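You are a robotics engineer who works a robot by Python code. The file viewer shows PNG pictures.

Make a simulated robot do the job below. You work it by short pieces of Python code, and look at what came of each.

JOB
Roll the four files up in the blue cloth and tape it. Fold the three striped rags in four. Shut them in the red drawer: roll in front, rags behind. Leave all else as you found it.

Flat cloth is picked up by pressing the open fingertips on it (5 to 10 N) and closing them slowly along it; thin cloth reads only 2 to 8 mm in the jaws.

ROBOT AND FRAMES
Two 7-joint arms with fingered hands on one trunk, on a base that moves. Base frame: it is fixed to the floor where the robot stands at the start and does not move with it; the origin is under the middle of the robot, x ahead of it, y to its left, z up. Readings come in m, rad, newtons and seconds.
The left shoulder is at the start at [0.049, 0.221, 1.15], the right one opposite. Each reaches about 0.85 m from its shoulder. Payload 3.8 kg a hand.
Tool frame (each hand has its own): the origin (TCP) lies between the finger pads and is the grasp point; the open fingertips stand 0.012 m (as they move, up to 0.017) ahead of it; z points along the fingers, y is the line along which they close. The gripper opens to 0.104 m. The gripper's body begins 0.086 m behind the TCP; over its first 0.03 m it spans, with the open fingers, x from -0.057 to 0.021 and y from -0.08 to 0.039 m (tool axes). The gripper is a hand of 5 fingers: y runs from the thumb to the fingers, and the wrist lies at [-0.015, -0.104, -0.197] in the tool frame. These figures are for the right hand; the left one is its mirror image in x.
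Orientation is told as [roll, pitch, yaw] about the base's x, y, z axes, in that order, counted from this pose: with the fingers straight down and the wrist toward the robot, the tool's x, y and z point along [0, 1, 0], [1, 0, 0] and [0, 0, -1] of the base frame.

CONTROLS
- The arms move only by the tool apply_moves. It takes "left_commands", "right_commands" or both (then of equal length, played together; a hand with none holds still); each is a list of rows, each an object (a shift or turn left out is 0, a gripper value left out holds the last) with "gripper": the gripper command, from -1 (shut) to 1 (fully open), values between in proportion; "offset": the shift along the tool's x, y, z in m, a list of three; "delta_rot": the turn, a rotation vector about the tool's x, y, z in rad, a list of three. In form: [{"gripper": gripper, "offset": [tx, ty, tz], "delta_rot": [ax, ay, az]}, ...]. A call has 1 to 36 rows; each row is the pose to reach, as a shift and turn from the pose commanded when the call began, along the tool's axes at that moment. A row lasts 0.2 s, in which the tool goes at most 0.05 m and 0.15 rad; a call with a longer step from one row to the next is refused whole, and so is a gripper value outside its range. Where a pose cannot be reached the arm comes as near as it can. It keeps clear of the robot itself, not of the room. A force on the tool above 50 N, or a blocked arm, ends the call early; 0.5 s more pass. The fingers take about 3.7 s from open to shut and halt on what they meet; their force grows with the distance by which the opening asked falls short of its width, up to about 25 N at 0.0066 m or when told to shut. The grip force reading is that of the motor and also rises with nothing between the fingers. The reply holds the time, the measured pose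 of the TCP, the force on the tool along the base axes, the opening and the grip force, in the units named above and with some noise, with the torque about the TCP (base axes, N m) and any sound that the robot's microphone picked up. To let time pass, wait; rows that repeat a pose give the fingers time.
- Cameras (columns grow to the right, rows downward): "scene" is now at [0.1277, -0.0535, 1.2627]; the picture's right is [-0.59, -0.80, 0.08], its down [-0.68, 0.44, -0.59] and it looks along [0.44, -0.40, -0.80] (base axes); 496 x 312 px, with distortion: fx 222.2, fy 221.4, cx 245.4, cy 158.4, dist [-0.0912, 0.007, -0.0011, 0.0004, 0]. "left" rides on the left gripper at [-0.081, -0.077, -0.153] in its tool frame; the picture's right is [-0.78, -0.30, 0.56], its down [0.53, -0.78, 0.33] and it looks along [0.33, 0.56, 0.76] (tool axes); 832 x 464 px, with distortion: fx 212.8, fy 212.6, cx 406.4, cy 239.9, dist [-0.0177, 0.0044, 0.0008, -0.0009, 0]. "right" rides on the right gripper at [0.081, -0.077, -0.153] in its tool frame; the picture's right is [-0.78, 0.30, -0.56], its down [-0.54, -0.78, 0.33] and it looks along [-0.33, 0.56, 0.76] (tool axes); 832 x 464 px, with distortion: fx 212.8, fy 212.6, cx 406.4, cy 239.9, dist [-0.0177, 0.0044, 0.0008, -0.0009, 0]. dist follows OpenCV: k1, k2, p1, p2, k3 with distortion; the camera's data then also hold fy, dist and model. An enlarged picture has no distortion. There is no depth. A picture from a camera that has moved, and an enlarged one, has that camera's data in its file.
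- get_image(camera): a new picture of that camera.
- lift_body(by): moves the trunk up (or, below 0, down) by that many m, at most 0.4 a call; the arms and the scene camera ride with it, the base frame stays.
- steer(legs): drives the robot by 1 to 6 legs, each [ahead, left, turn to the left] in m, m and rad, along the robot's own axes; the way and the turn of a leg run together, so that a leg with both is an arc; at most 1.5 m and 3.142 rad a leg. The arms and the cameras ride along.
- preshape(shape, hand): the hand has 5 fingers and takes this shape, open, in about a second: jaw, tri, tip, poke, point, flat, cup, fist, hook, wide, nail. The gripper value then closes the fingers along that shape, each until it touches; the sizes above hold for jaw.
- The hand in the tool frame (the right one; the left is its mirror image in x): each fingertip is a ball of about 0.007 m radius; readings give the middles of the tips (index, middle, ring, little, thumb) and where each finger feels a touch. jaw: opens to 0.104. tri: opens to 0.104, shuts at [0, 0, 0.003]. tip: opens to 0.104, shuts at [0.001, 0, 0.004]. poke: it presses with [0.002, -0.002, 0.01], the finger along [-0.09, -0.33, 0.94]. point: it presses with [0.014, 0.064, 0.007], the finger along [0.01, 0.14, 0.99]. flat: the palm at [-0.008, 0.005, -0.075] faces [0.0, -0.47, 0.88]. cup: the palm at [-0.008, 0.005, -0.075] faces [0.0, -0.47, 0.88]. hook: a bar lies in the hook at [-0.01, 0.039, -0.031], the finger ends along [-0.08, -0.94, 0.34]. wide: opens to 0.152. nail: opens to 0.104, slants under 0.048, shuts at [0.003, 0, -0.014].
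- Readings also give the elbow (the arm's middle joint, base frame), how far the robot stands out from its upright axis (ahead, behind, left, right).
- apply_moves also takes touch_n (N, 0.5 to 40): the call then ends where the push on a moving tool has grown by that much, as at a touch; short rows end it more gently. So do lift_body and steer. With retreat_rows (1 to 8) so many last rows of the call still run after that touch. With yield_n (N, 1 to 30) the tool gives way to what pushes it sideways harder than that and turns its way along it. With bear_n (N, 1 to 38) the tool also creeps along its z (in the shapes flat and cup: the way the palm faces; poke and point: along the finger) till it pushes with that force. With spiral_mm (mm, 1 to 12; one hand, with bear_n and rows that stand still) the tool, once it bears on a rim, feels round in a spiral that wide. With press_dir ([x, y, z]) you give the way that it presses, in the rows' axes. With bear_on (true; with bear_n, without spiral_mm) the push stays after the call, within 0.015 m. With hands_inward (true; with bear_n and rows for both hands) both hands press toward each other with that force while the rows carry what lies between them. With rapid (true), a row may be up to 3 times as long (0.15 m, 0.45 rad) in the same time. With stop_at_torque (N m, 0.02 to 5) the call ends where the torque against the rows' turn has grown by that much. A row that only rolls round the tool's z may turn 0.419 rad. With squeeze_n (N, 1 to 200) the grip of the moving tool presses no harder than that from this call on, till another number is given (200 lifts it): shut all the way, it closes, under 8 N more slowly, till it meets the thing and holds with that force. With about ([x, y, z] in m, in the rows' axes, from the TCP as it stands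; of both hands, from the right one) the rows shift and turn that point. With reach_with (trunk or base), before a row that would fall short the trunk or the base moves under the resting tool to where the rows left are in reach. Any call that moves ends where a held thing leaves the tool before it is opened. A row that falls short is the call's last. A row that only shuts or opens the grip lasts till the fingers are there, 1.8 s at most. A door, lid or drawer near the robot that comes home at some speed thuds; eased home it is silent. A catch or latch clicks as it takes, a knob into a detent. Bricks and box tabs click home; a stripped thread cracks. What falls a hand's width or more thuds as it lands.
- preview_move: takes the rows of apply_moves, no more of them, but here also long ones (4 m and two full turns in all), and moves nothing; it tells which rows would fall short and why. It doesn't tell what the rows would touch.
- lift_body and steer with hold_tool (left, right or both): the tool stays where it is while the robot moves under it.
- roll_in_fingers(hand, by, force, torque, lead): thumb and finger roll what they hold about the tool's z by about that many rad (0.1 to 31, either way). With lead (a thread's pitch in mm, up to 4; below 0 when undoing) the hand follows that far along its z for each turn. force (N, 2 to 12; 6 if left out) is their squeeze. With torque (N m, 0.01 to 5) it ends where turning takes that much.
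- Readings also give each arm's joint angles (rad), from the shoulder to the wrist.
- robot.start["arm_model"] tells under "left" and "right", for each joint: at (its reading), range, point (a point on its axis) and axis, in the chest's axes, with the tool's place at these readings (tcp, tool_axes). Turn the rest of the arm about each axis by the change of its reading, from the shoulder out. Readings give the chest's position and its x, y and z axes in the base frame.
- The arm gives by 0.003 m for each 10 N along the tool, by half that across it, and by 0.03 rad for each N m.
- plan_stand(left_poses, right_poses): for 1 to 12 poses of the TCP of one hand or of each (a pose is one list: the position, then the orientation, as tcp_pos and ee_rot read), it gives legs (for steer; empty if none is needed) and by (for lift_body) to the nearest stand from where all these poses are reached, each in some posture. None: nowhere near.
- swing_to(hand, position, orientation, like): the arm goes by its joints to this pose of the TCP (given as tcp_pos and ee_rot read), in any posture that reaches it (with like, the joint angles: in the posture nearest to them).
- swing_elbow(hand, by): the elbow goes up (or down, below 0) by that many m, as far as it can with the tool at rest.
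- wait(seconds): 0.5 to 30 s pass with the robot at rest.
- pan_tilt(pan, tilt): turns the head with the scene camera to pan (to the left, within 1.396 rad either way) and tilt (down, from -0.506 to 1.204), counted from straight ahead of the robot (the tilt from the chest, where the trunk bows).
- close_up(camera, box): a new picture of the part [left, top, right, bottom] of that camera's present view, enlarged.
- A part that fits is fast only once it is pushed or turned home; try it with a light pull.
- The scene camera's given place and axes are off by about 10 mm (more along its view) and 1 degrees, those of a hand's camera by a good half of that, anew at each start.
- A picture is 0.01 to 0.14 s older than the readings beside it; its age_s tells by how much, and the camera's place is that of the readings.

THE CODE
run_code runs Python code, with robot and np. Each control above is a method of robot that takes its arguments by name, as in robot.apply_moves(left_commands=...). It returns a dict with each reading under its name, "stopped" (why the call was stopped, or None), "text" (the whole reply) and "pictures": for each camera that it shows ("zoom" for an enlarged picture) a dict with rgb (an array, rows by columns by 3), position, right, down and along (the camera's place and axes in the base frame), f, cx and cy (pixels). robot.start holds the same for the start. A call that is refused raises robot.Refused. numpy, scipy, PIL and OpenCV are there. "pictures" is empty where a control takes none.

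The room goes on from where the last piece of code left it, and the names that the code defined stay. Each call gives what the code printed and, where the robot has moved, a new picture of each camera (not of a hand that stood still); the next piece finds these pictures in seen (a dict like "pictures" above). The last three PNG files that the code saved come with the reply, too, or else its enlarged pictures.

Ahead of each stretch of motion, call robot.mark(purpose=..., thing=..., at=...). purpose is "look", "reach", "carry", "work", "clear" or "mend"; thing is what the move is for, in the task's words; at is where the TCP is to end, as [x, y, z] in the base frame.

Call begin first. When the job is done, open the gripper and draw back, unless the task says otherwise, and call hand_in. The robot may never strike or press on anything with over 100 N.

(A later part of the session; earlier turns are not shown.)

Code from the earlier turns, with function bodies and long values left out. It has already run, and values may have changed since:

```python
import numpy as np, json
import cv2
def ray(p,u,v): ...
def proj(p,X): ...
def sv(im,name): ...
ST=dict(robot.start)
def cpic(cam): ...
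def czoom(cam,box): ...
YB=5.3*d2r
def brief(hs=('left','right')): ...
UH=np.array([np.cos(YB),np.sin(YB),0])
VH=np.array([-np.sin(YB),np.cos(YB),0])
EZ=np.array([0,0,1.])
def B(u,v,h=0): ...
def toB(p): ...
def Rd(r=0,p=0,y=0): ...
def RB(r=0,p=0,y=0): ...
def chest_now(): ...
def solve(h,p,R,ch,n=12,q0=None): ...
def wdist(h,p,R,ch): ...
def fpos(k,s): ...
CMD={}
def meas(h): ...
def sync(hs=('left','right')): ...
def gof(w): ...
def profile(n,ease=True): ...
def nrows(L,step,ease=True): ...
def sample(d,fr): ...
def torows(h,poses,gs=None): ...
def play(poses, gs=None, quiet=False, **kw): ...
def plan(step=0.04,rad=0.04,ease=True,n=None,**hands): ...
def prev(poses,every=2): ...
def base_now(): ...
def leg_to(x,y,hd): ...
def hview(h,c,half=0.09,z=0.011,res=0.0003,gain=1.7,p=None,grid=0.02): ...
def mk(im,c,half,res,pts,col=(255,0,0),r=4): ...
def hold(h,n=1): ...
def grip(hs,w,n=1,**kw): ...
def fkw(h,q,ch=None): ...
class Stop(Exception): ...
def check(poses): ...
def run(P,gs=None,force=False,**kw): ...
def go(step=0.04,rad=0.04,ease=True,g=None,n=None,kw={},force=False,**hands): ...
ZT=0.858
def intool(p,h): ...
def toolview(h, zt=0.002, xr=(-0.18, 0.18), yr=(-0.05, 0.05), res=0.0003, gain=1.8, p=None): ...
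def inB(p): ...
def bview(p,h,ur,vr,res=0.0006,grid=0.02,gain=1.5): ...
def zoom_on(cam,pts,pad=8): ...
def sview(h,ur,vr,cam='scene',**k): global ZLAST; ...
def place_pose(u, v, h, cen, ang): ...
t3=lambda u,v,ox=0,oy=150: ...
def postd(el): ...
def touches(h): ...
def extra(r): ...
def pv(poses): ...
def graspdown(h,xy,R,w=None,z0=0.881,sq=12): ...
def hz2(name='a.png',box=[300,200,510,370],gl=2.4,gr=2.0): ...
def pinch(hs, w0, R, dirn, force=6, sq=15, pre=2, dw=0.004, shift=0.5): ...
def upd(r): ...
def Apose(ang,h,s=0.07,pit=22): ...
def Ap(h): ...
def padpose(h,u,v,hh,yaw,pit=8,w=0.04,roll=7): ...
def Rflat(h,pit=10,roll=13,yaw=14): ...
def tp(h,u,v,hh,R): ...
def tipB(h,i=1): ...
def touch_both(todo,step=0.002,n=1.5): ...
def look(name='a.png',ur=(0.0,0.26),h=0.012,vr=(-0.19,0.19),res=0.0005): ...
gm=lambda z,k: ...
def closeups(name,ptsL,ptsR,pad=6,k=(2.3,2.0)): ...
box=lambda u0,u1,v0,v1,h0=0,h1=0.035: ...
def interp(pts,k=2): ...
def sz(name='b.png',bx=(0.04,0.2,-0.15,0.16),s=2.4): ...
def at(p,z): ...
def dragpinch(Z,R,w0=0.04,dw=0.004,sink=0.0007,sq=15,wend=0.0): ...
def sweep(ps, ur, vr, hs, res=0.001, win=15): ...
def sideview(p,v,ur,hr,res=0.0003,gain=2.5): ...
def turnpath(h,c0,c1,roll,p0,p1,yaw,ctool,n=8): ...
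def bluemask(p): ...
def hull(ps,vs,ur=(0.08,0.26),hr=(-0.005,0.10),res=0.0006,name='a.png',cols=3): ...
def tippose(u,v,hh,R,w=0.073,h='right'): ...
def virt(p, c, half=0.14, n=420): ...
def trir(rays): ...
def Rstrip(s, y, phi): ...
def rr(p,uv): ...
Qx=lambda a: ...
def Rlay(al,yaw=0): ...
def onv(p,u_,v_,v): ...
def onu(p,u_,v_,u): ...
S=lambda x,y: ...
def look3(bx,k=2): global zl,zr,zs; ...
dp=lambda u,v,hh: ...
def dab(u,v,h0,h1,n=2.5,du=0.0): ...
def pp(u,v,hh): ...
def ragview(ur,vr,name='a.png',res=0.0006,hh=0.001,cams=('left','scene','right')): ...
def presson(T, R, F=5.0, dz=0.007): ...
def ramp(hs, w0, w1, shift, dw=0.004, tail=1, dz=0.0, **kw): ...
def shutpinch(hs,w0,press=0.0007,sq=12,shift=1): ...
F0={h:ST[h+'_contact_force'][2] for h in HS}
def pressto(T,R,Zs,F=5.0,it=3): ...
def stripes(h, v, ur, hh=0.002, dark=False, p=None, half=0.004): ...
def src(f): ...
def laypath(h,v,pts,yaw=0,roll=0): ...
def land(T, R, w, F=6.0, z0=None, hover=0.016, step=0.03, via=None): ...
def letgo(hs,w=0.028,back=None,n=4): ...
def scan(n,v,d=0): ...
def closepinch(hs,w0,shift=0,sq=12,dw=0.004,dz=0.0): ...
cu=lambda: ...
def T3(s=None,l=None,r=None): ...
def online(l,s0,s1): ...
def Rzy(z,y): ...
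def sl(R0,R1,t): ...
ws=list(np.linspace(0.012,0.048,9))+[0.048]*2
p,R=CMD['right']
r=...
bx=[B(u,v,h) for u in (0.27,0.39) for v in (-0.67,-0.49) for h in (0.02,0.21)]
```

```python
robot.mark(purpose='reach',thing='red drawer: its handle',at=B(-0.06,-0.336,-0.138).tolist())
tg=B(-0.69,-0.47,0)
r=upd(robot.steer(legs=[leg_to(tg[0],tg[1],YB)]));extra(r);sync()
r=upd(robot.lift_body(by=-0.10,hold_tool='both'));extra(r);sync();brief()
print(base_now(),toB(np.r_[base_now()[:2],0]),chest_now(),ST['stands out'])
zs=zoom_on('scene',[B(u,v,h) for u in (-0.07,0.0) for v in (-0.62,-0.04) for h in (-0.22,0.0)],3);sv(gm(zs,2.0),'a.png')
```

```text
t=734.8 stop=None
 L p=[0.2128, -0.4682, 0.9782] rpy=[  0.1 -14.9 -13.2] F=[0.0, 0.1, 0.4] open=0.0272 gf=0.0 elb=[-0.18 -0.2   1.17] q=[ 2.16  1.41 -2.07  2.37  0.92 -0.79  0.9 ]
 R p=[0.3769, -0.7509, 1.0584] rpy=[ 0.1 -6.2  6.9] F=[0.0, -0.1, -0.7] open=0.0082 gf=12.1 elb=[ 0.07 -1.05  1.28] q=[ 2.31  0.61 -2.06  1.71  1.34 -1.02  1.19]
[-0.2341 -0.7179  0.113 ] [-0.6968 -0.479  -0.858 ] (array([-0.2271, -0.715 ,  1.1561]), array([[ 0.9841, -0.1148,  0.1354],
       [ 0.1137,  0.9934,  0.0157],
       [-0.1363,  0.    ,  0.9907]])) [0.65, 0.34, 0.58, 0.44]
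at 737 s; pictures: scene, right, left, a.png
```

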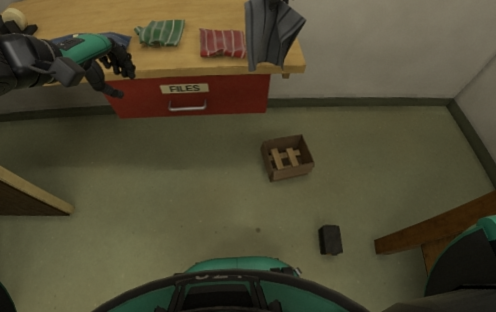

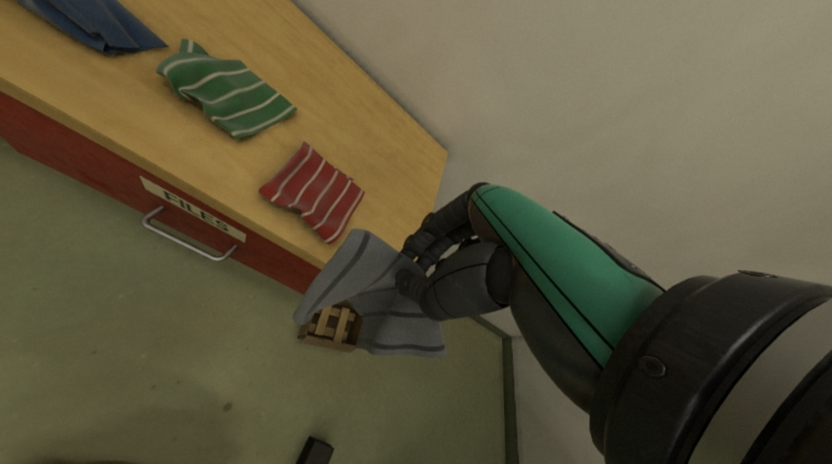

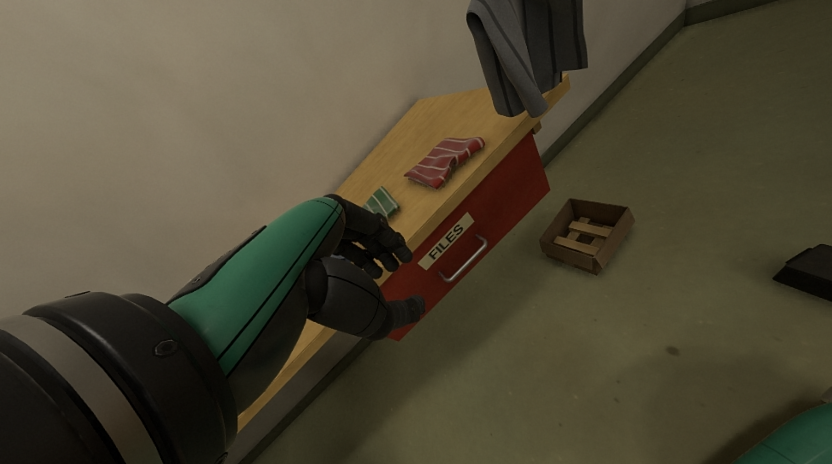

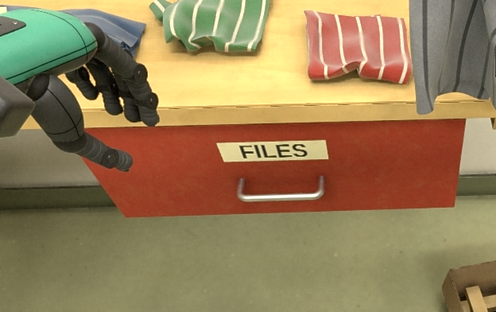

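```python
ps=cpic('scene')
for px in ((321,254),(342,254)):
    o,d=ray(ps,*px);print('box',o+d*(-o[2]/d[2]))
bx=[B(u,v,h) for u in (-0.07,-0.02) for v in (-0.41,-0.26) for h in (-0.16,-0.11)]
zs=zoom_on('scene',bx,3);zl=zoom_on('left',bx,3);zr=zoom_on('right',bx,3)
sv(cv2.resize(gm(zs,2.0),None,fx=2,fy=2,interpolation=cv2.INTER_CUBIC),'a.png');sv(gm(zl,2.8),'b.png');sv(gm(zr,2.8),'c.png')
```

```text
box [ 0.0513 -1.1416  0.    ]
box [ 0.0542 -1.2593  0.    ]
at 737 s; pictures: a.png, b.png, c.png
```

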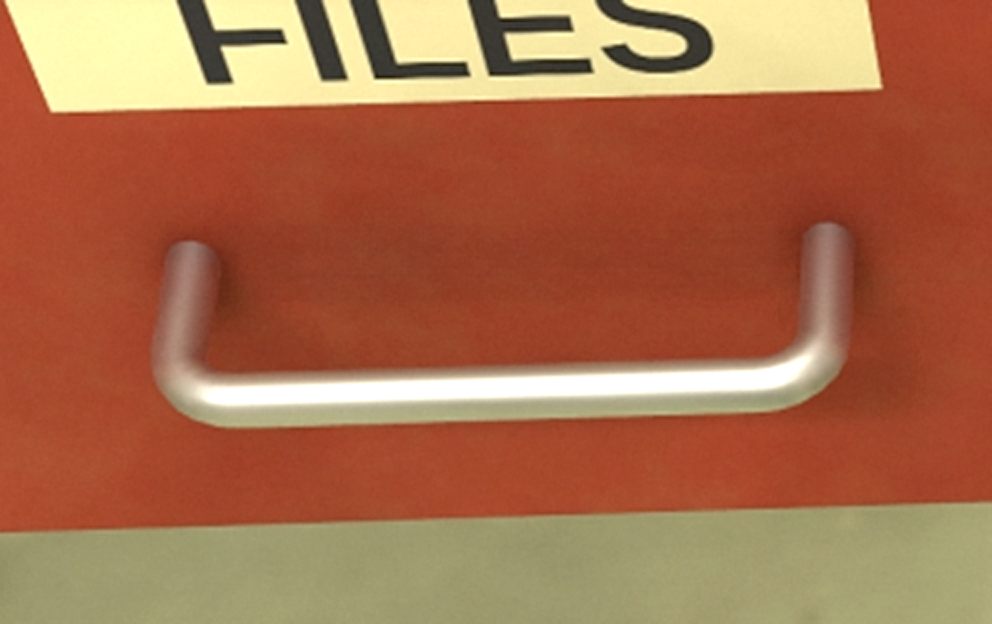

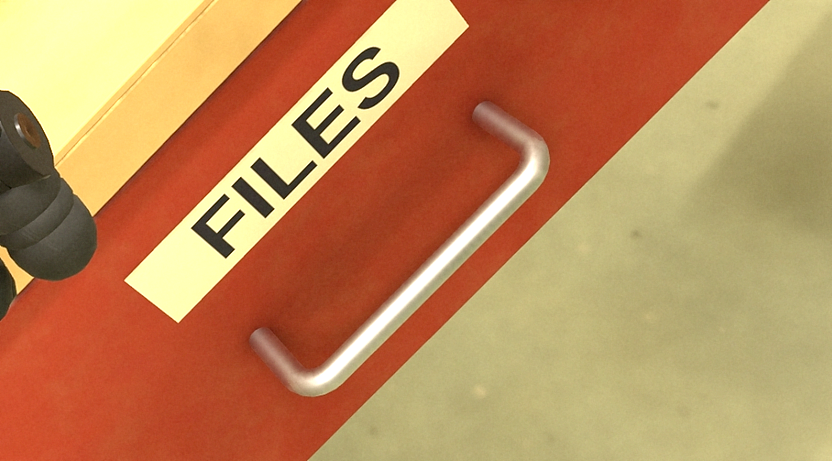

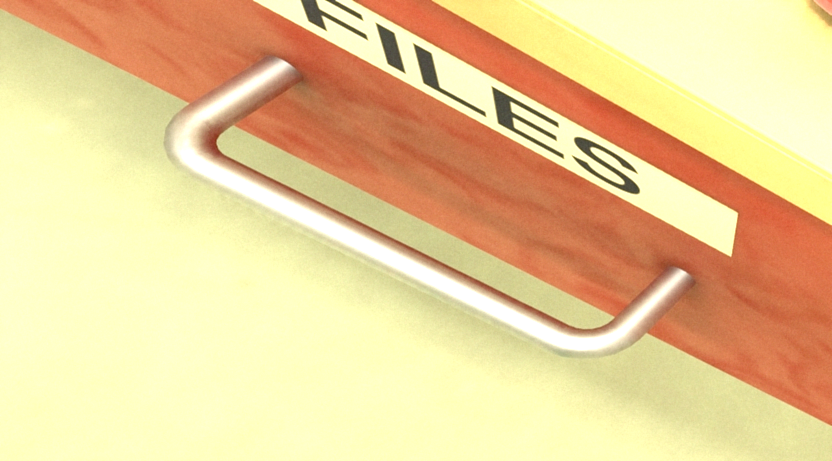

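```python
def T3(s=None,l=None,r=None,ks=2,kl=1,kr=1):
    rs=[]
    if s: rs.append(ray(zs,s[0]/ks,s[1]/ks))
    if l: rs.append(ray(zl,l[0]/kl,l[1]/kl))
    if r: rs.append(ray(zr,r[0]/kr,r[1]/kr))
    x,e=trir(rs);return np.round(toB(x),4),e
print('L root',T3((194,258),(260,338),(283,70)))
print('R root',T3((828,238),(484,113),(680,279)))
print('L corner',T3((174,402),(312,390),(172,146)))
print('R corner',T3((822,384),(545,158),(593,352)))
print('label',T3((50,112),(178,322)),T3((883,88),(468,26),(732,257)))
ch=chest_now()
for pit in (-40,-50,-60):
  for u in (-0.06,-0.25,-0.38,-0.45):
    s=solve('left',B(u,-0.33,-0.135),RB(0,pit,0),ch,q0=ST['left_joint angles']);print(pit,u,round(wdist('left',B(u,-0.33,-0.135),RB(0,pit,0),ch),3),[(round(a,2),np.round(q,2).tolist()) for a,q,e in s[:1]])
```

```text
L root (array([-0.0226, -0.2656, -0.1386]), [0.0031, 0.0019, 0.004])
R root (array([-0.0216, -0.387 , -0.1388]), [0.0026, 0.002, 0.003])
L corner (array([-0.0574, -0.2668, -0.1395]), [0.0026, 0.0019, 0.0043])
R corner (array([-0.056 , -0.3861, -0.1404]), [0.0037, 0.0016, 0.0048])
label (array([-0.0168, -0.2501, -0.1081]), [0.0007, 0.0007]) (array([-0.0198, -0.4021, -0.1023]), [0.0024, 0.0016, 0.0033])
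-40 -0.06 0.522 [(0.94, [0.71, 0.53, -1.15, 1.35, -0.82, -0.72, 1.82])]
-40 -0.25 0.401 [(0.58, [0.01, 0.69, -0.81, 1.94, -1.12, -0.83, 1.69])]
-40 -0.38 0.356 [(0.39, [-0.25, 0.86, -0.94, 2.12, -1.39, -1.06, 1.86])]
-40 -0.45 0.349 [(0.37, [-0.19, 0.96, -1.23, 2.15, -1.48, -1.3, 1.95])]
-50 -0.06 0.539 [(0.65, [1.1, 0.51, -1.88, 1.24, -0.8, -1.07, 2.35])]
-50 -0.25 0.429 [(0.7, [-0.06, 0.61, -0.76, 1.82, -1.52, -0.82, 1.96])]
-50 -0.38 0.39 [(0.53, [0.31, 0.91, -1.6, 1.98, -1.4, -1.47, 2.06])]
-50 -0.45 0.386 [(0.39, [-0.77, 0.53, -0.55, 2.0, -2.17, -0.91, 2.26])]
-60 -0.06 0.564 [(0.69, [0.47, 0.29, -0.79, 1.07, 1.28, 0.73, -0.72])]
-60 -0.25 0.461 [(0.85, [-0.09, 0.51, -0.71, 1.67, 1.24, 0.88, -0.9])]
-60 -0.38 0.427 [(0.69, [-0.45, 0.57, -0.69, 1.82, -2.12, -1.04, 2.31])]
-60 -0.45 0.424 [(0.58, [-0.27, 0.79, -1.14, 1.84, 1.22, 1.43, -0.94])]
at 737 s; pictures: none, as the robot has not moved
```

```python
RH=RB(0,-45,0);bar=B(-0.057,-0.341,-0.139)
robot.mark(purpose='reach',thing='red drawer: its handle',at=bar.tolist())
r=go(step=0.035,rad=0.03,left=[(B(-0.19,-0.31,-0.02),RB(0,-32,-5)),(bar-RH[:,2]*0.06,RH),(bar-RH[:,2]*0.02,RH)],g={'left':0.032})
brief(['left'])
zl=zoom_on('left',[B(u,v,h) for u in (-0.10,-0.02) for v in (-0.40,-0.26) for h in (-0.17,-0.09)],3)
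im=gm(zl,2.8).copy()
for X in (B(-0.057,-0.28,-0.139),B(-0.057,-0.326,-0.139),B(-0.057,-0.372,-0.139)):
    uv=proj(zl,X)[0];cv2.circle(im,(int(uv[0]),int(uv[1])),4,(0,0,255),1)
sv(im,'b.png')
zs=zoom_on('scene',[B(u,v,h) for u in (-0.10,-0.02) for v in (-0.42,-0.24) for h in (-0.17,-0.07)],3);sv(cv2.resize(gm(zs,2.0),None,fx=2,fy=2),'a.png')
```

```text
t=739.3 stop=None
 L p=[0.3763, -0.5239, 0.7332] rpy=[  0.1 -45.    5.1] F=[0.3, -0.1, 0.2] open=0.0296 gf=0.1 elb=[ 0.01 -0.34  1.02] q=[ 1.26  0.52 -2.05  1.39 -0.58 -1.11  2.31]
at 739 s; pictures: scene, left, b.png, a.png
```

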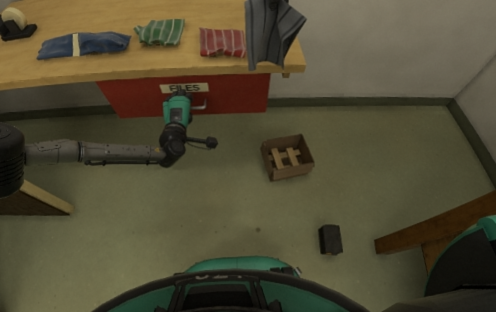

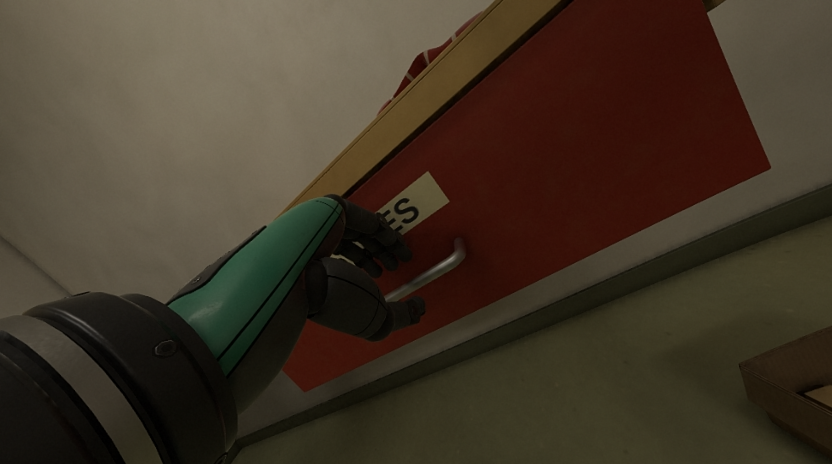

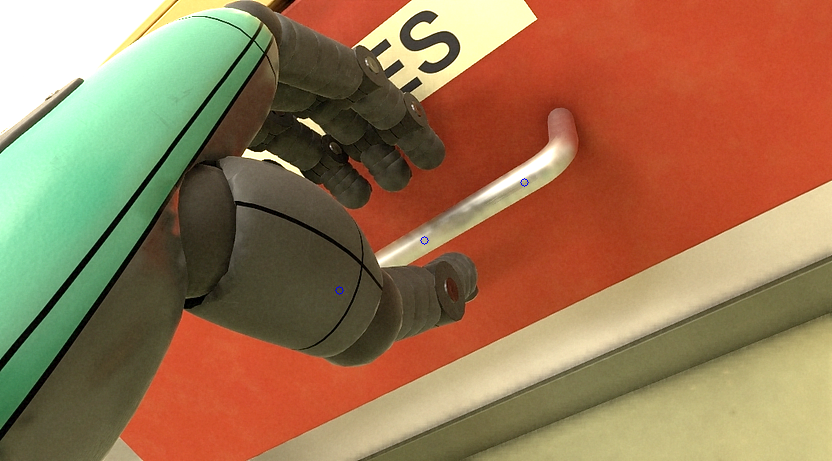

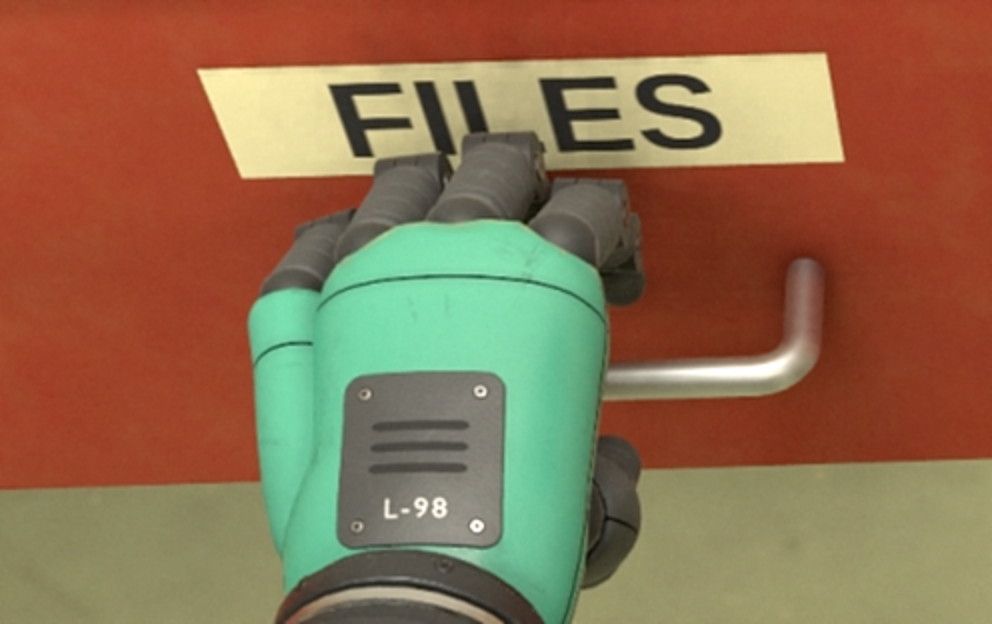

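```python
pg=bar+RH[:,2]*0.004+RH[:,1]*0.001
r=go(step=0.012,left=[(pg,RH)])
brief(['left'])
r=grip('left',0.0,n=2,squeeze_n=22);brief(['left']);print(ST['left_touch'])
robot.mark(purpose='work',thing='red drawer: pull it open',at=(pg-UH*0.3).tolist())
r=go(step=0.01,ease=False,left=[(CMD['left'][0]-UH*0.04,RH)],kw=dict(touch_n=30));brief(['left'])
```

```text
t=740.3 stop=None
 L p=[0.3918, -0.5231, 0.7171] rpy=[  0.2 -45.1   5.1] F=[-3.5, 0.1, 1.7] open=0.0292 gf=0.1 elb=[ 0.01 -0.36  1.01] q=[ 1.23  0.45 -2.03  1.25 -0.6  -1.06  2.36]
  > left_mean force: [-0.73, -0.28, 0.61]
  > right_mean force: [0.16, -0.24, -0.56]
t=742.3 stop=None
 L p=[0.3934, -0.5226, 0.714] rpy=[  0.6 -44.8   4.5] F=[-1.3, -0.6, 0.0] open=0.0000 gf=21.9 elb=[ 0.01 -0.36  1.01] q=[ 1.23  0.45 -2.04  1.24 -0.6  -1.05  2.35]
[None, None, None, [0.0428, 0.0034, -0.0117], [-0.0013, -0.0028, -0.0049]]
  off left [ 0.0065 -0.0008 -0.0027] 0.011
t=744.3 stop=None
 L p=[0.3604, -0.5256, 0.7142] rpy=[  0.5 -45.    4.4] F=[12.8, -2.5, -3.5] open=0.0000 gf=22.1 elb=[ 0.   -0.34  1.01] q=[ 1.22  0.52 -2.06  1.39 -0.62 -1.14  2.33]
at 745 s; pictures: scene, left
```

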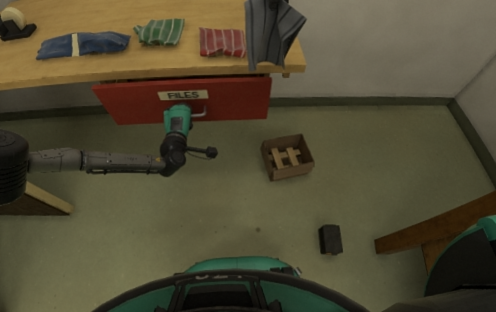

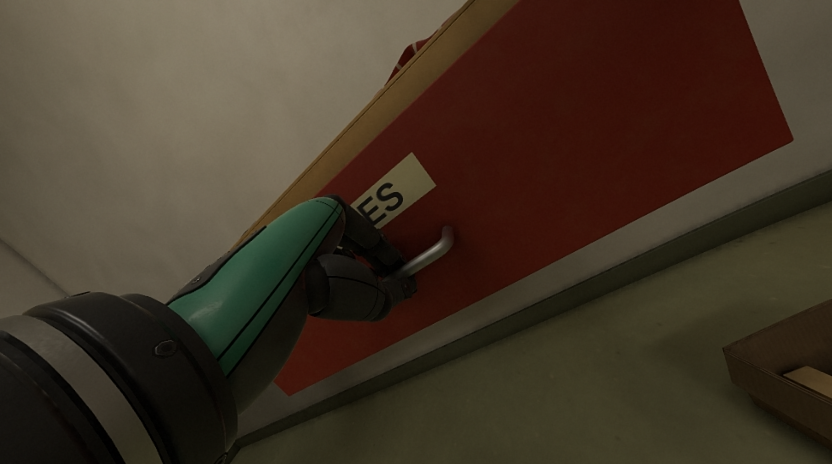

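```python
r=go(step=0.02,left=[(CMD['left'][0]-UH*0.17,RH)]);brief(['left']);print(toB(meas('left')[0]))
if not r['stopped'] and abs(ST['left_contact_force'][0])<25:
    r=go(step=0.01,ease=False,left=[(CMD['left'][0]-UH*0.13,RH)],kw=dict(touch_n=12));brief(['left']);print(toB(meas('left')[0]))
```

```text
t=747.5 stop=None
 L p=[0.1918, -0.5423, 0.7152] rpy=[  0.4 -45.1   4.5] F=[12.3, -4.1, -1.1] open=0.0000 gf=21.7 elb=[-0.05 -0.3   1.  ] q=[ 1.1   0.71 -2.16  1.87 -0.8  -1.53  2.22]
[-0.2565 -0.3435 -0.1428]
PREVIEW 14 rows: ["left hand would fall short: row 8, 9, 10, 11, 12, 13, 14 (row 8: the arm would meet the robot's body; short by 0.003 m and 0.0 rad; the last pose is in reach with the trunk moved by -0.05 m; with reach_with the robot looks for a place from which the rows are in reach)"]
Traceback (most recent call last):
  File "code219", line 3, in <module>
    r=go(step=0.01,ease=False,left=[(CMD['left'][0]-UH*0.13,RH)],kw=dict(touch_n=12));brief(['left']);print(toB(meas('left')[0]))
  File "code22", line 19, in go
    return run(P,{h:[gof(w)]*n for h,w in (g or {}).items()},force,**kw)
  File "code22", line 13, in run
    if not check(P) and not force: raise Stop('preview')
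                                   ^^^^^^^^^^^^^^^^^^^^^
Stop: preview
at 748 s; pictures: scene, left
```

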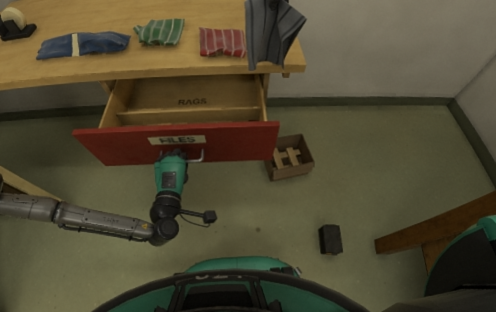

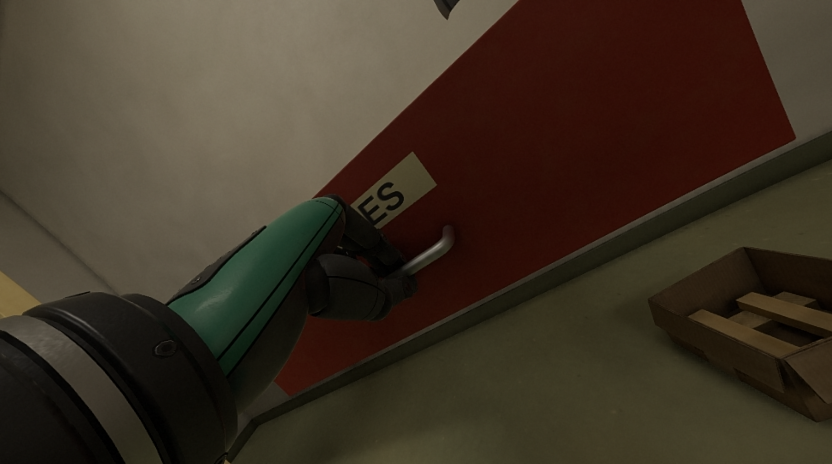

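```python
bx=[B(u,v,h) for u in (-0.25,0.05) for v in (-0.62,-0.04) for h in (-0.2,-0.03)]
zs=zoom_on('scene',bx,3);zr=zoom_on('right',bx,3)
sv(cv2.resize(gm(zs,2.2),None,fx=2.5,fy=2.5,interpolation=cv2.INTER_CUBIC),'a.png');sv(cv2.resize(gm(zr,2.6),None,fx=1.6,fy=1.6,interpolation=cv2.INTER_CUBIC),'b.png')
```

```text
at 748 s; pictures: a.png, b.png
```

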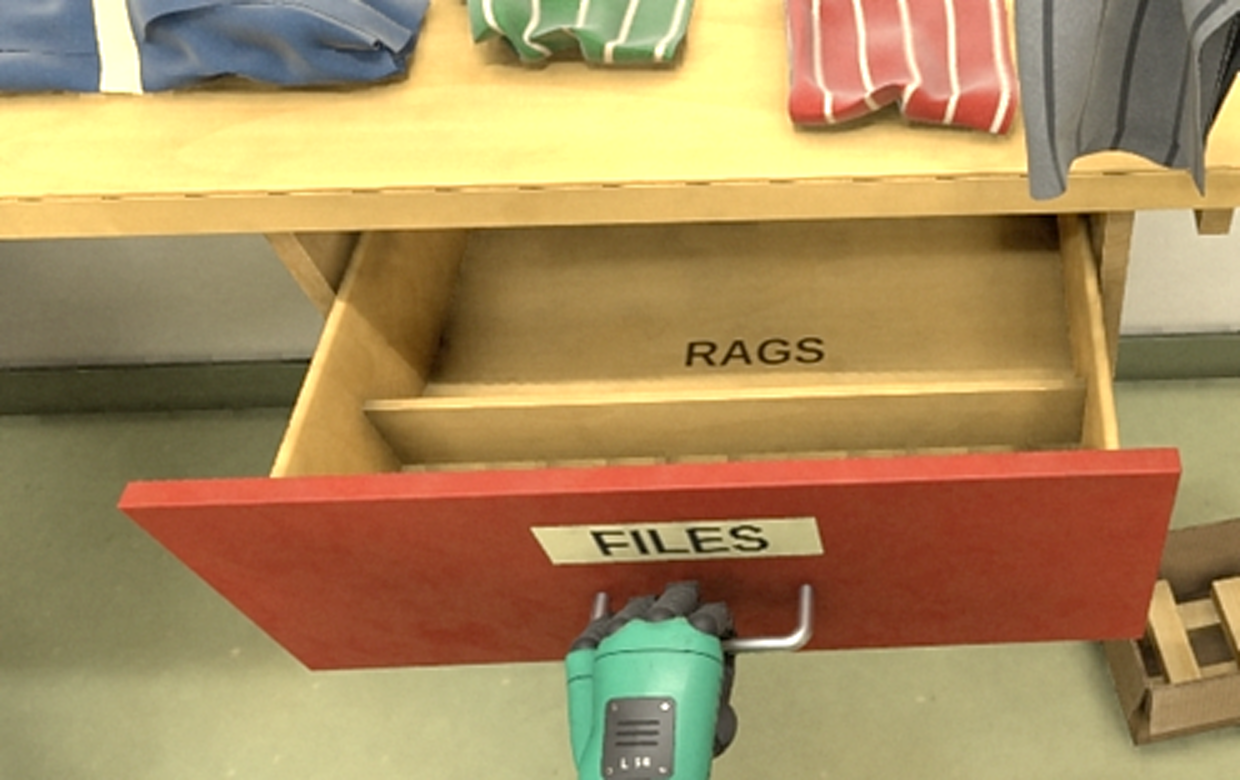

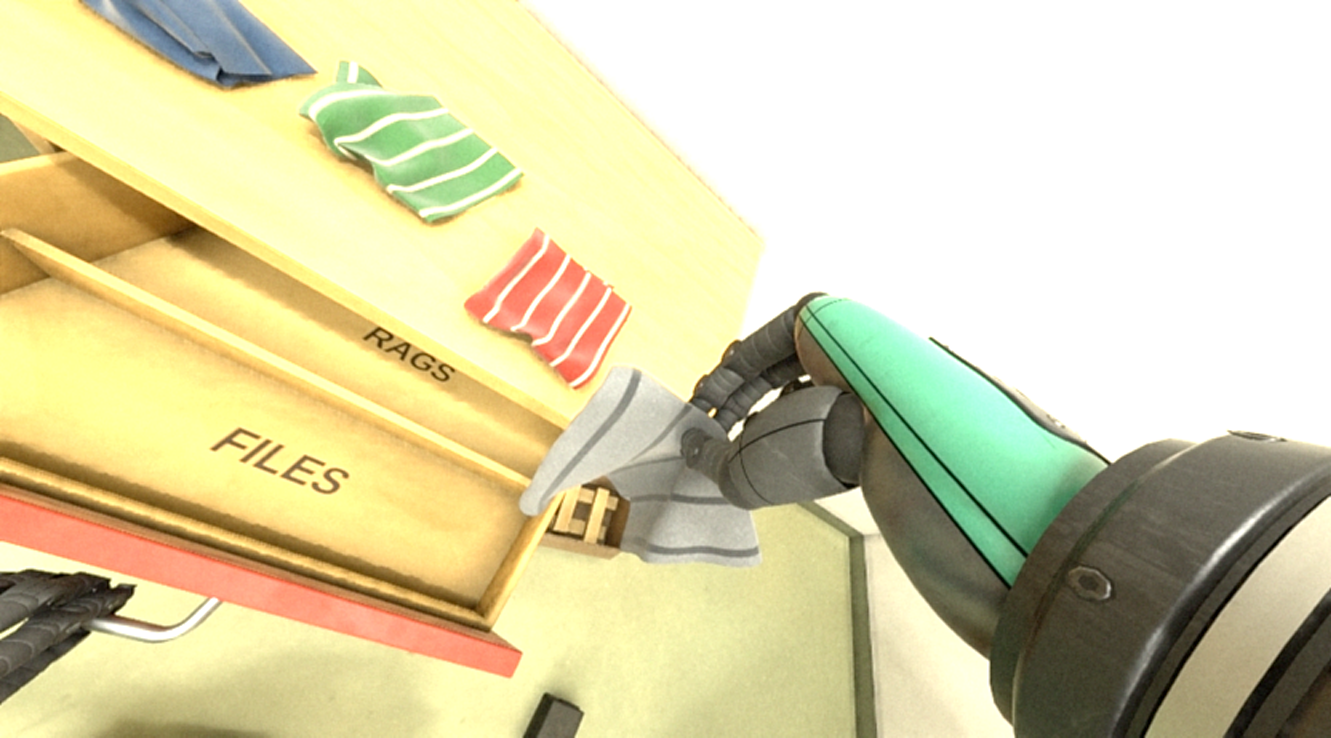

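```python
k=dict(ks=2.5,kr=1.6)
print('RAGS R foot',T3((688,366),None,(364,339),**k),'S end',T3((823,345),None,(454,373),**k))
print('divider top left',T3((366,406),None,(3,232),**k))
print('front top right outer',T3((1181,470),None,(512,675),**k),'inner',T3((1175,449),None,(522,652),**k))
def onh(p,u_,v_,h):
    o,d=ray(p,u_,v_);return np.round(toB(o+d*(ZT+h-o[2])/d[2]),4)
HF=-0.185
for n,px in (('left floor edge a',(425,392)),('left floor edge b',(466,235)),('right floor a',(1073,370)),('right floor b',(1058,225)),('div foot',(600,463))): print(n,onh(zs,px[0]/2.5,px[1]/2.5,HF))
for n,px in (('div foot left',(52,276)),('front wall foot',(478,600)),('FILES',(215,450))): print(n,onh(zr,px[0]/1.6,px[1]/1.6,HF))
print('side top L',onv(zs,337/2.5,300/2.5,-0.09),onv(zs,275/2.5,470/2.5,-0.09), onv(zr,65/1.6,155/1.6,-0.09))
```

```text
RAGS R foot (array([ 0.024 , -0.2742, -0.2042]), [0.0038, 0.0038]) S end (array([ 0.0451, -0.3759, -0.2069]), [0.0031, 0.0031])
divider top left (array([-0.0665, -0.0872, -0.1399]), [0.005, 0.005])
front top right outer (array([-0.2193, -0.6007, -0.0381]), [0.0018, 0.0018]) inner (array([-0.2047, -0.5997, -0.0386]), [0.0015, 0.0015])
left floor edge a [-0.017  -0.0989 -0.185 ]
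left floor edge b [ 0.1493 -0.0928 -0.185 ]
right floor a [-0.0078 -0.5688 -0.185 ]
right floor b [ 0.1506 -0.5671 -0.185 ]
div foot [-0.0858 -0.2344 -0.185 ]
div foot left [-0.0689 -0.0886 -0.185 ]
front wall foot [-0.1835 -0.5645 -0.185 ]
FILES [-0.1441 -0.2814 -0.185 ]
side top L [-0.0276 -0.09   -0.0881] [-0.1629 -0.09   -0.0906] [-0.0085 -0.09   -0.0791]
at 748 s; pictures: none, as the robot has not moved
```

```python
b=base_now();tg=b[:2]-UH[:2]*0.19
r=upd(robot.steer(legs=[leg_to(tg[0],tg[1],b[2])],touch_n=12));extra(r);sync();brief()
print(base_now(),toB(np.r_[base_now()[:2],0]),toB(meas('left')[0]))
```

```text
> stopped in leg 1: the force on the tool changed by as much as was asked; the commanded pose now lies on the row's line, as far along as the tool got
t=752.7 stop=stopped in leg 1: the force on the tool changed by as much as was asked; the commanded pose now lies on the row's line, as far along as the tool got
 L p=[0.0234, -0.5589, 0.7137] rpy=[  1.6 -45.2   3. ] F=[3.0, -0.7, 0.4] open=0.0002 gf=22.6 elb=[-0.22 -0.32  1.  ] q=[ 1.1   0.7  -2.16  1.84 -0.8  -1.51  2.21]
 R p=[0.2024, -0.7689, 1.0574] rpy=[ 0.1 -6.1  6.8] F=[0.2, -0.2, -0.6] open=0.0082 gf=11.4 elb=[-0.11 -1.07  1.28] q=[ 2.32  0.61 -2.06  1.71  1.34 -1.02  1.19]
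[-0.4152 -0.7292  0.113 ] [-0.8782 -0.4735 -0.858 ] [-0.4257 -0.3444 -0.1443]
at 753 s; pictures: scene, right, left
```

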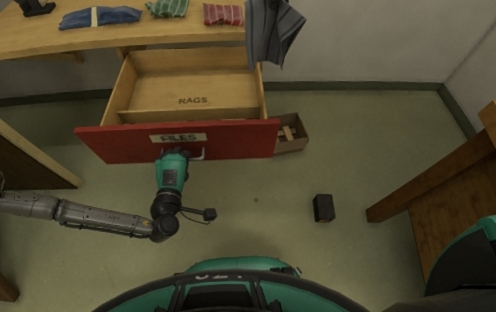

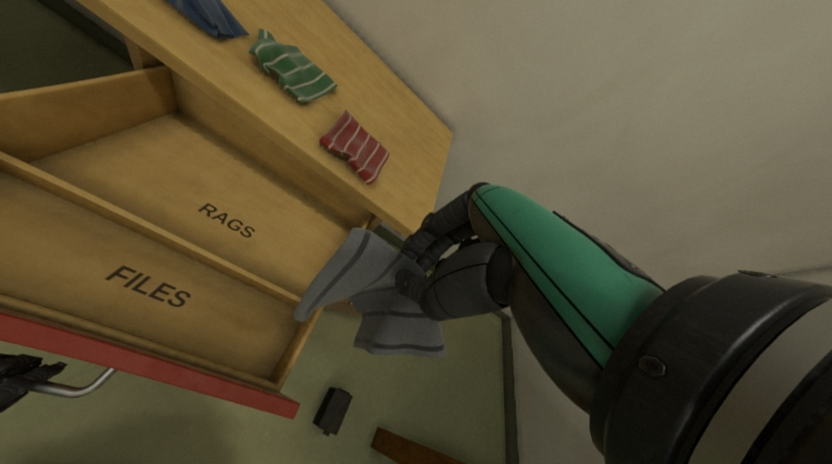

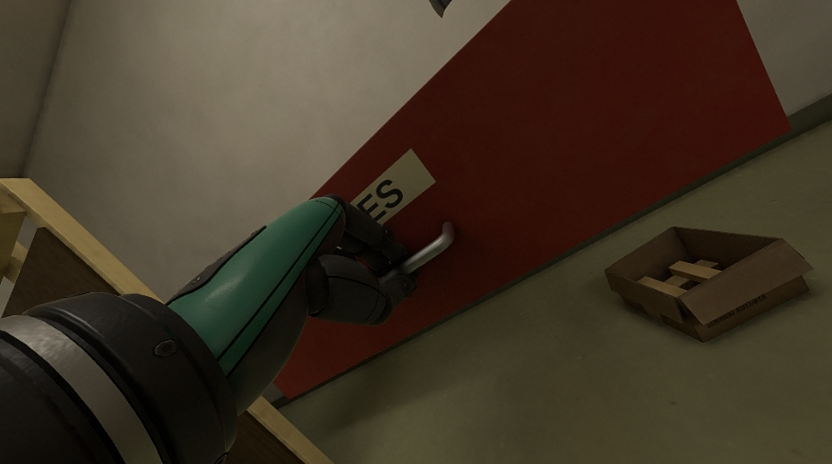

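```python
bx=[B(u,v,h) for u in (-0.42,0.05) for v in (-0.62,-0.04) for h in (-0.2,-0.03)]
zs=zoom_on('scene',bx,3);zr=czoom('right',[0,40,480,420])
sv(cv2.resize(gm(zs,2.2),None,fx=2.5,fy=2.5,interpolation=cv2.INTER_CUBIC),'a.png');sv(cv2.resize(gm(zr,2.2),None,fx=1.6,fy=1.6,interpolation=cv2.INTER_CUBIC),'b.png')
```

```text
at 755 s; pictures: a.png, b.png
```

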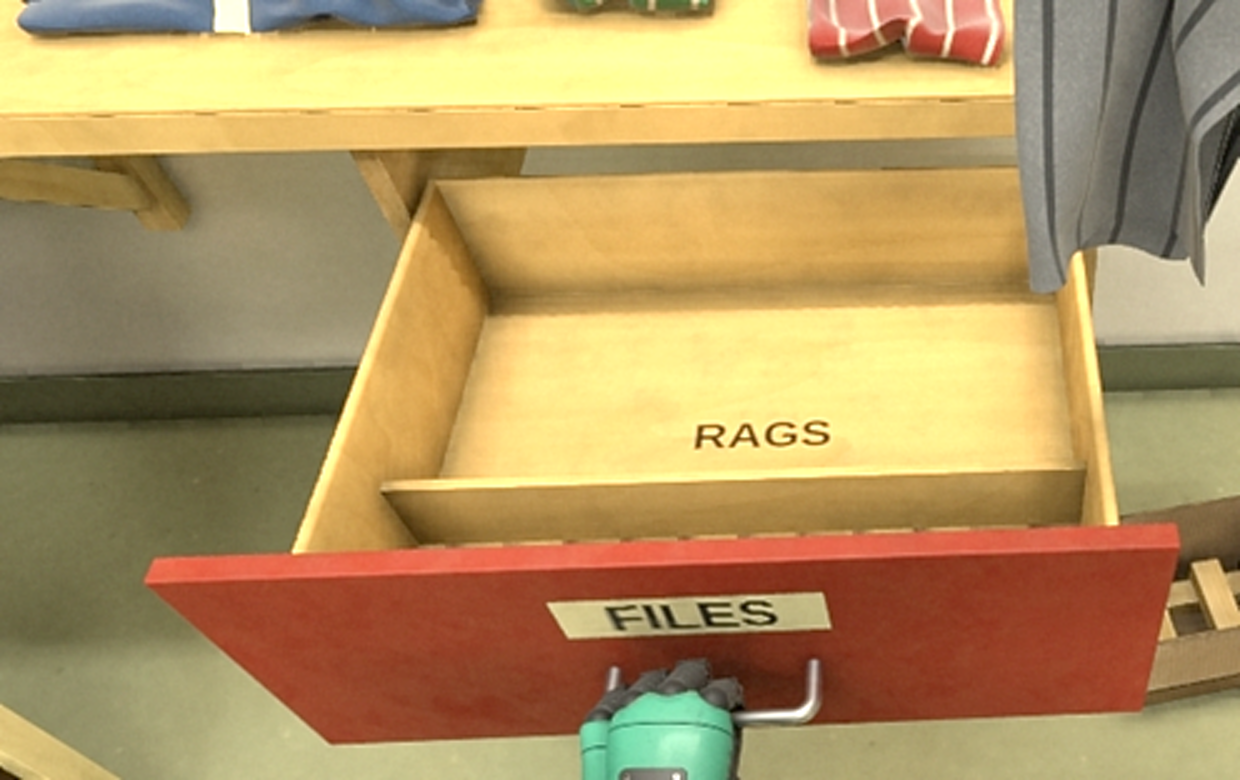

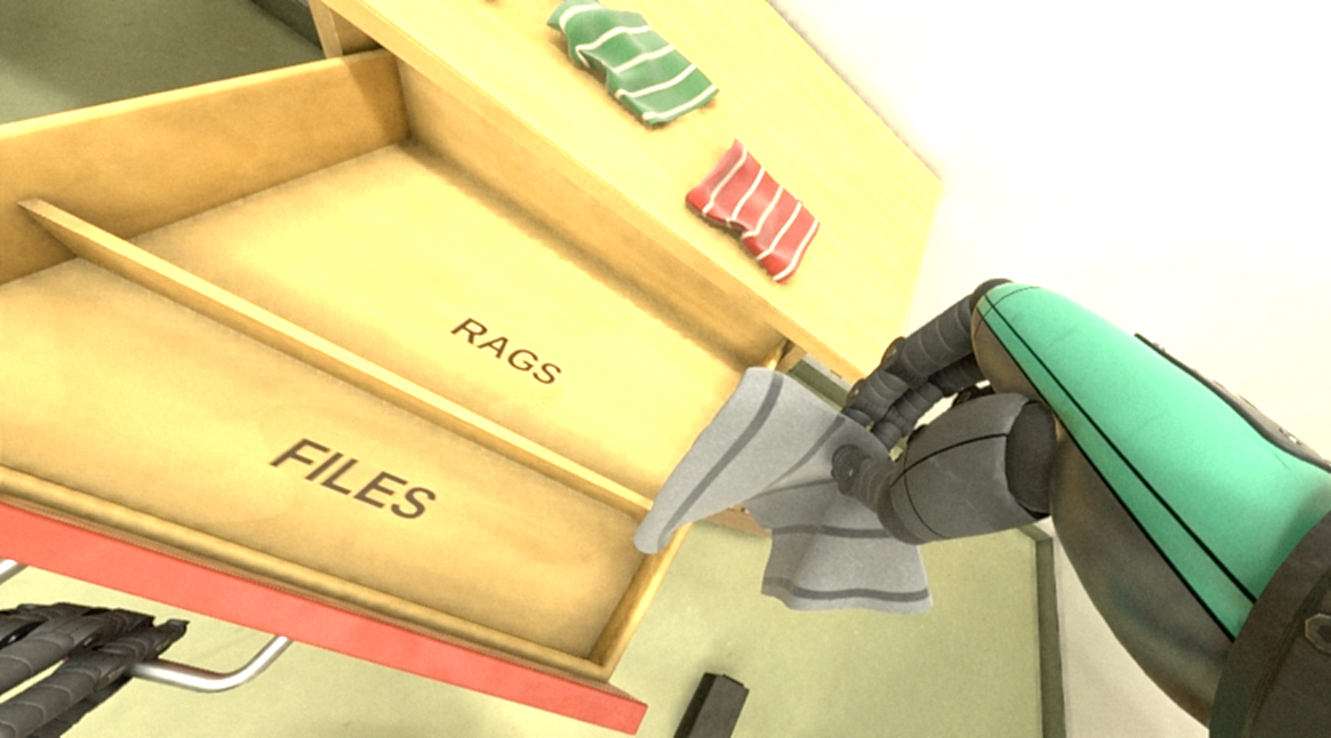

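```python
print('RAGS R foot',T3((697,448),None,(452,333),**k),'S',T3((829,428),None,(560,371),**k))
print('divider top left',T3((383,486),None,(19,204),**k))
print('back top left',T3((437,183),None,(397,55),**k),'back floor left',T3((492,303),None,(411,136),**k))
print('front top right outer',T3((1178,548),None,(640,734),**k),'inner',T3((1173,524),None,(647,706),**k))
for HF in (-0.19,-0.2):
  print(HF,[ (n,onh(zr,px[0]/1.6,px[1]/1.6,HF).tolist()) for n,px in (('div foot left',(78,259)),('front wall foot R',(588,657)),('back L',(411,136)),('back R',(750,368)),('div foot mid',(400,408)))])
  print([(n,onh(zs,px[0]/2.5,px[1]/2.5,HF).tolist()) for n,px in (('back L',(492,303)),('left',(442,475)),('right',(1073,460)),('right b',(1057,295)),('div foot',(600,541)))])
print('front wall top inner', onh(zr,603/1.6,668/1.6,-0.085),onh(zr,0,465/1.6,-0.085))
print('div top', onh(zr,400/1.6,378/1.6,-0.14),onh(zr,400/1.6,392/1.6,-0.14))
```

```text
RAGS R foot (array([-0.1456, -0.277 , -0.2041]), [0.0036, 0.0036]) S (array([-0.1192, -0.3764, -0.2122]), [0.0044, 0.0044])
divider top left (array([-0.2381, -0.0916, -0.1375]), [0.0047, 0.0047])
back top left (array([ 0.0409, -0.0813, -0.1009]), [0.004, 0.004]) back floor left (array([ 0.0495, -0.0712, -0.2173]), [0.0071, 0.0071])
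front top right outer (array([-0.3892, -0.605 , -0.0392]), [0.0004, 0.0004]) inner (array([-0.3745, -0.6022, -0.0372]), [0.0011, 0.0011])
-0.19 [('div foot left', [-0.2396, -0.0891, -0.19]), ('front wall foot R', [-0.3612, -0.5705, -0.19]), ('back L', [0.034, -0.084, -0.19]), ('back R', [0.0282, -0.5611, -0.19]), ('div foot mid', [-0.2366, -0.3046, -0.19])]
[('back L', [0.0077, -0.0976, -0.19]), ('left', [-0.1835, -0.0997, -0.19]), ('right', [-0.1814, -0.5716, -0.19]), ('right b', [0.0068, -0.571, -0.19]), ('div foot', [-0.2499, -0.2263, -0.19])]
-0.2 [('div foot left', [-0.2373, -0.0813, -0.2]), ('front wall foot R', [-0.3613, -0.5719, -0.2]), ('back L', [0.0415, -0.0761, -0.2]), ('back R', [0.0356, -0.5623, -0.2]), ('div foot mid', [-0.2343, -0.3009, -0.2])]
[('back L', [0.0203, -0.0909, -0.2]), ('left', [-0.174, -0.0931, -0.2]), ('right', [-0.172, -0.5729, -0.2]), ('right b', [0.0194, -0.5723, -0.2]), ('div foot', [-0.2416, -0.2218, -0.2])]
front wall top inner [-0.3638 -0.57   -0.085 ] [-0.3654 -0.251  -0.085 ]
div top [-0.2269 -0.3048 -0.14  ] [-0.237  -0.3134 -0.14  ]
at 755 s; pictures: none, as the robot has not moved
```

```python
robot.mark(purpose='clear',thing='red drawer: let go of the handle',at=B(-0.44,-0.24,0.16).tolist())
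p,R=CMD['left']
r=play({'left':[(p-UH*0.002,R)]*2},{'left':[gof(0.028)]*2})
r=go(step=0.035,rad=0.02,left=[(p-R[:,2]*0.045-UH*0.005,R),(B(-0.47,-0.30,0.0),RB(0,-25,0)),(B(-0.41,-0.235,0.14),RB(0,-12,0))],g={'left':0.04})
robot.mark(purpose='carry',thing='gray striped rag: to the rear of the drawer',at=B(-0.135,-0.41,-0.17).tolist())
tg=B(-0.665,-0.285,0)
r=upd(robot.steer(legs=[leg_to(tg[0],tg[1],YB)]));extra(r);sync();brief()
print(base_now(),toB(np.r_[base_now()[:2],0]),toB(meas('left')[0]),toB(meas('right')[0]))
```

```text
PREVIEW 12 rows: ['left hand would fall short: row 6, 7, 8, 9, 10, 11, 12 (row 6: joint 4 at its end (1 is at the shoulder); short by 0.015 m and 0.035 rad; another posture of the arm reaches the last pose; with reach_with the robot looks for a place from which the rows are in reach)']
Traceback (most recent call last):
  File "code225", line 4, in <module>
    r=go(step=0.035,rad=0.02,left=[(p-R[:,2]*0.045-UH*0.005,R),(B(-0.47,-0.30,0.0),RB(0,-25,0)),(B(-0.41,-0.235,0.14),RB(0,-12,0))],g={'left':0.04})
  File "code22", line 19, in go
    return run(P,{h:[gof(w)]*n for h,w in (g or {}).items()},force,**kw)
  File "code22", line 13, in run
    if not check(P) and not force: raise Stop('preview')
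                                   ^^^^^^^^^^^^^^^^^^^^^
Stop: preview
at 757 s; pictures: scene, left
```

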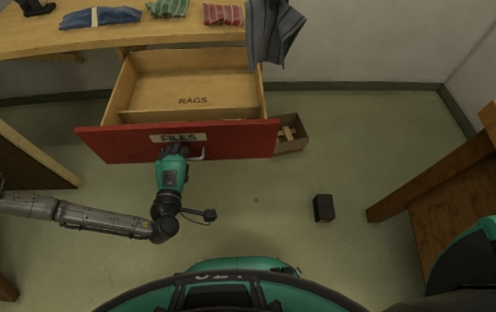

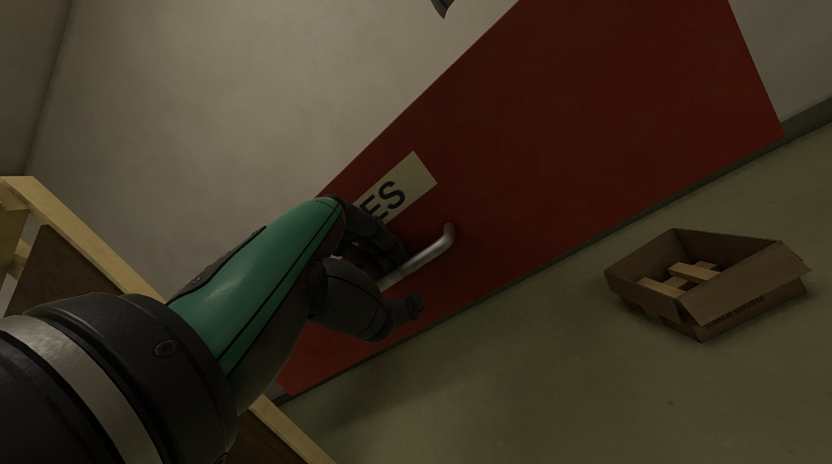

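```python
p,R=CMD['left']
robot.mark(purpose='clear',thing='red drawer: let go of the handle',at=B(-0.34,-0.24,0.12).tolist())
r=go(step=0.035,rad=0.02,left=[(p-R[:,2]*0.04-UH*0.003,R),(B(-0.455,-0.33,-0.06),RB(0,-22,0)),(B(-0.44,-0.31,0.0),RB(0,-6,0)),(B(-0.34,-0.24,0.11),RB(0,-6,0))],g={'left':0.04})
robot.mark(purpose='carry',thing='gray striped rag: to the rear of the drawer',at=B(-0.135,-0.41,-0.17).tolist())
tg=B(-0.665,-0.285,0)
r=upd(robot.steer(legs=[leg_to(tg[0],tg[1],YB)]));extra(r);sync();brief()
print(base_now(),toB(np.r_[base_now()[:2],0]),toB(meas('left')[0]),toB(meas('right')[0]))
```

```text
t=763.0 stop=None
 L p=[0.2943, -0.2542, 0.9689] rpy=[-0.2 -6.2  4.2] F=[-0.1, 0.0, 0.5] open=0.0408 gf=0.1 elb=[-0.08 -0.03  1.17] q=[ 1.88  1.19 -1.76  2.09  0.98 -1.07  1.06]
 R p=[0.392, -0.5796, 1.0577] rpy=[ 0.1 -6.2  5.5] F=[0.0, -0.3, -0.4] open=0.0082 gf=12.1 elb=[ 0.08 -0.87  1.28] q=[ 2.31  0.61 -2.06  1.71  1.34 -1.02  1.19]
[-0.2182 -0.5351  0.092 ] [-0.6641 -0.2984 -0.858 ] [-0.1278 -0.0661  0.1109] [-0.0606 -0.3991  0.1997]
at 763 s; pictures: scene, right, left
```

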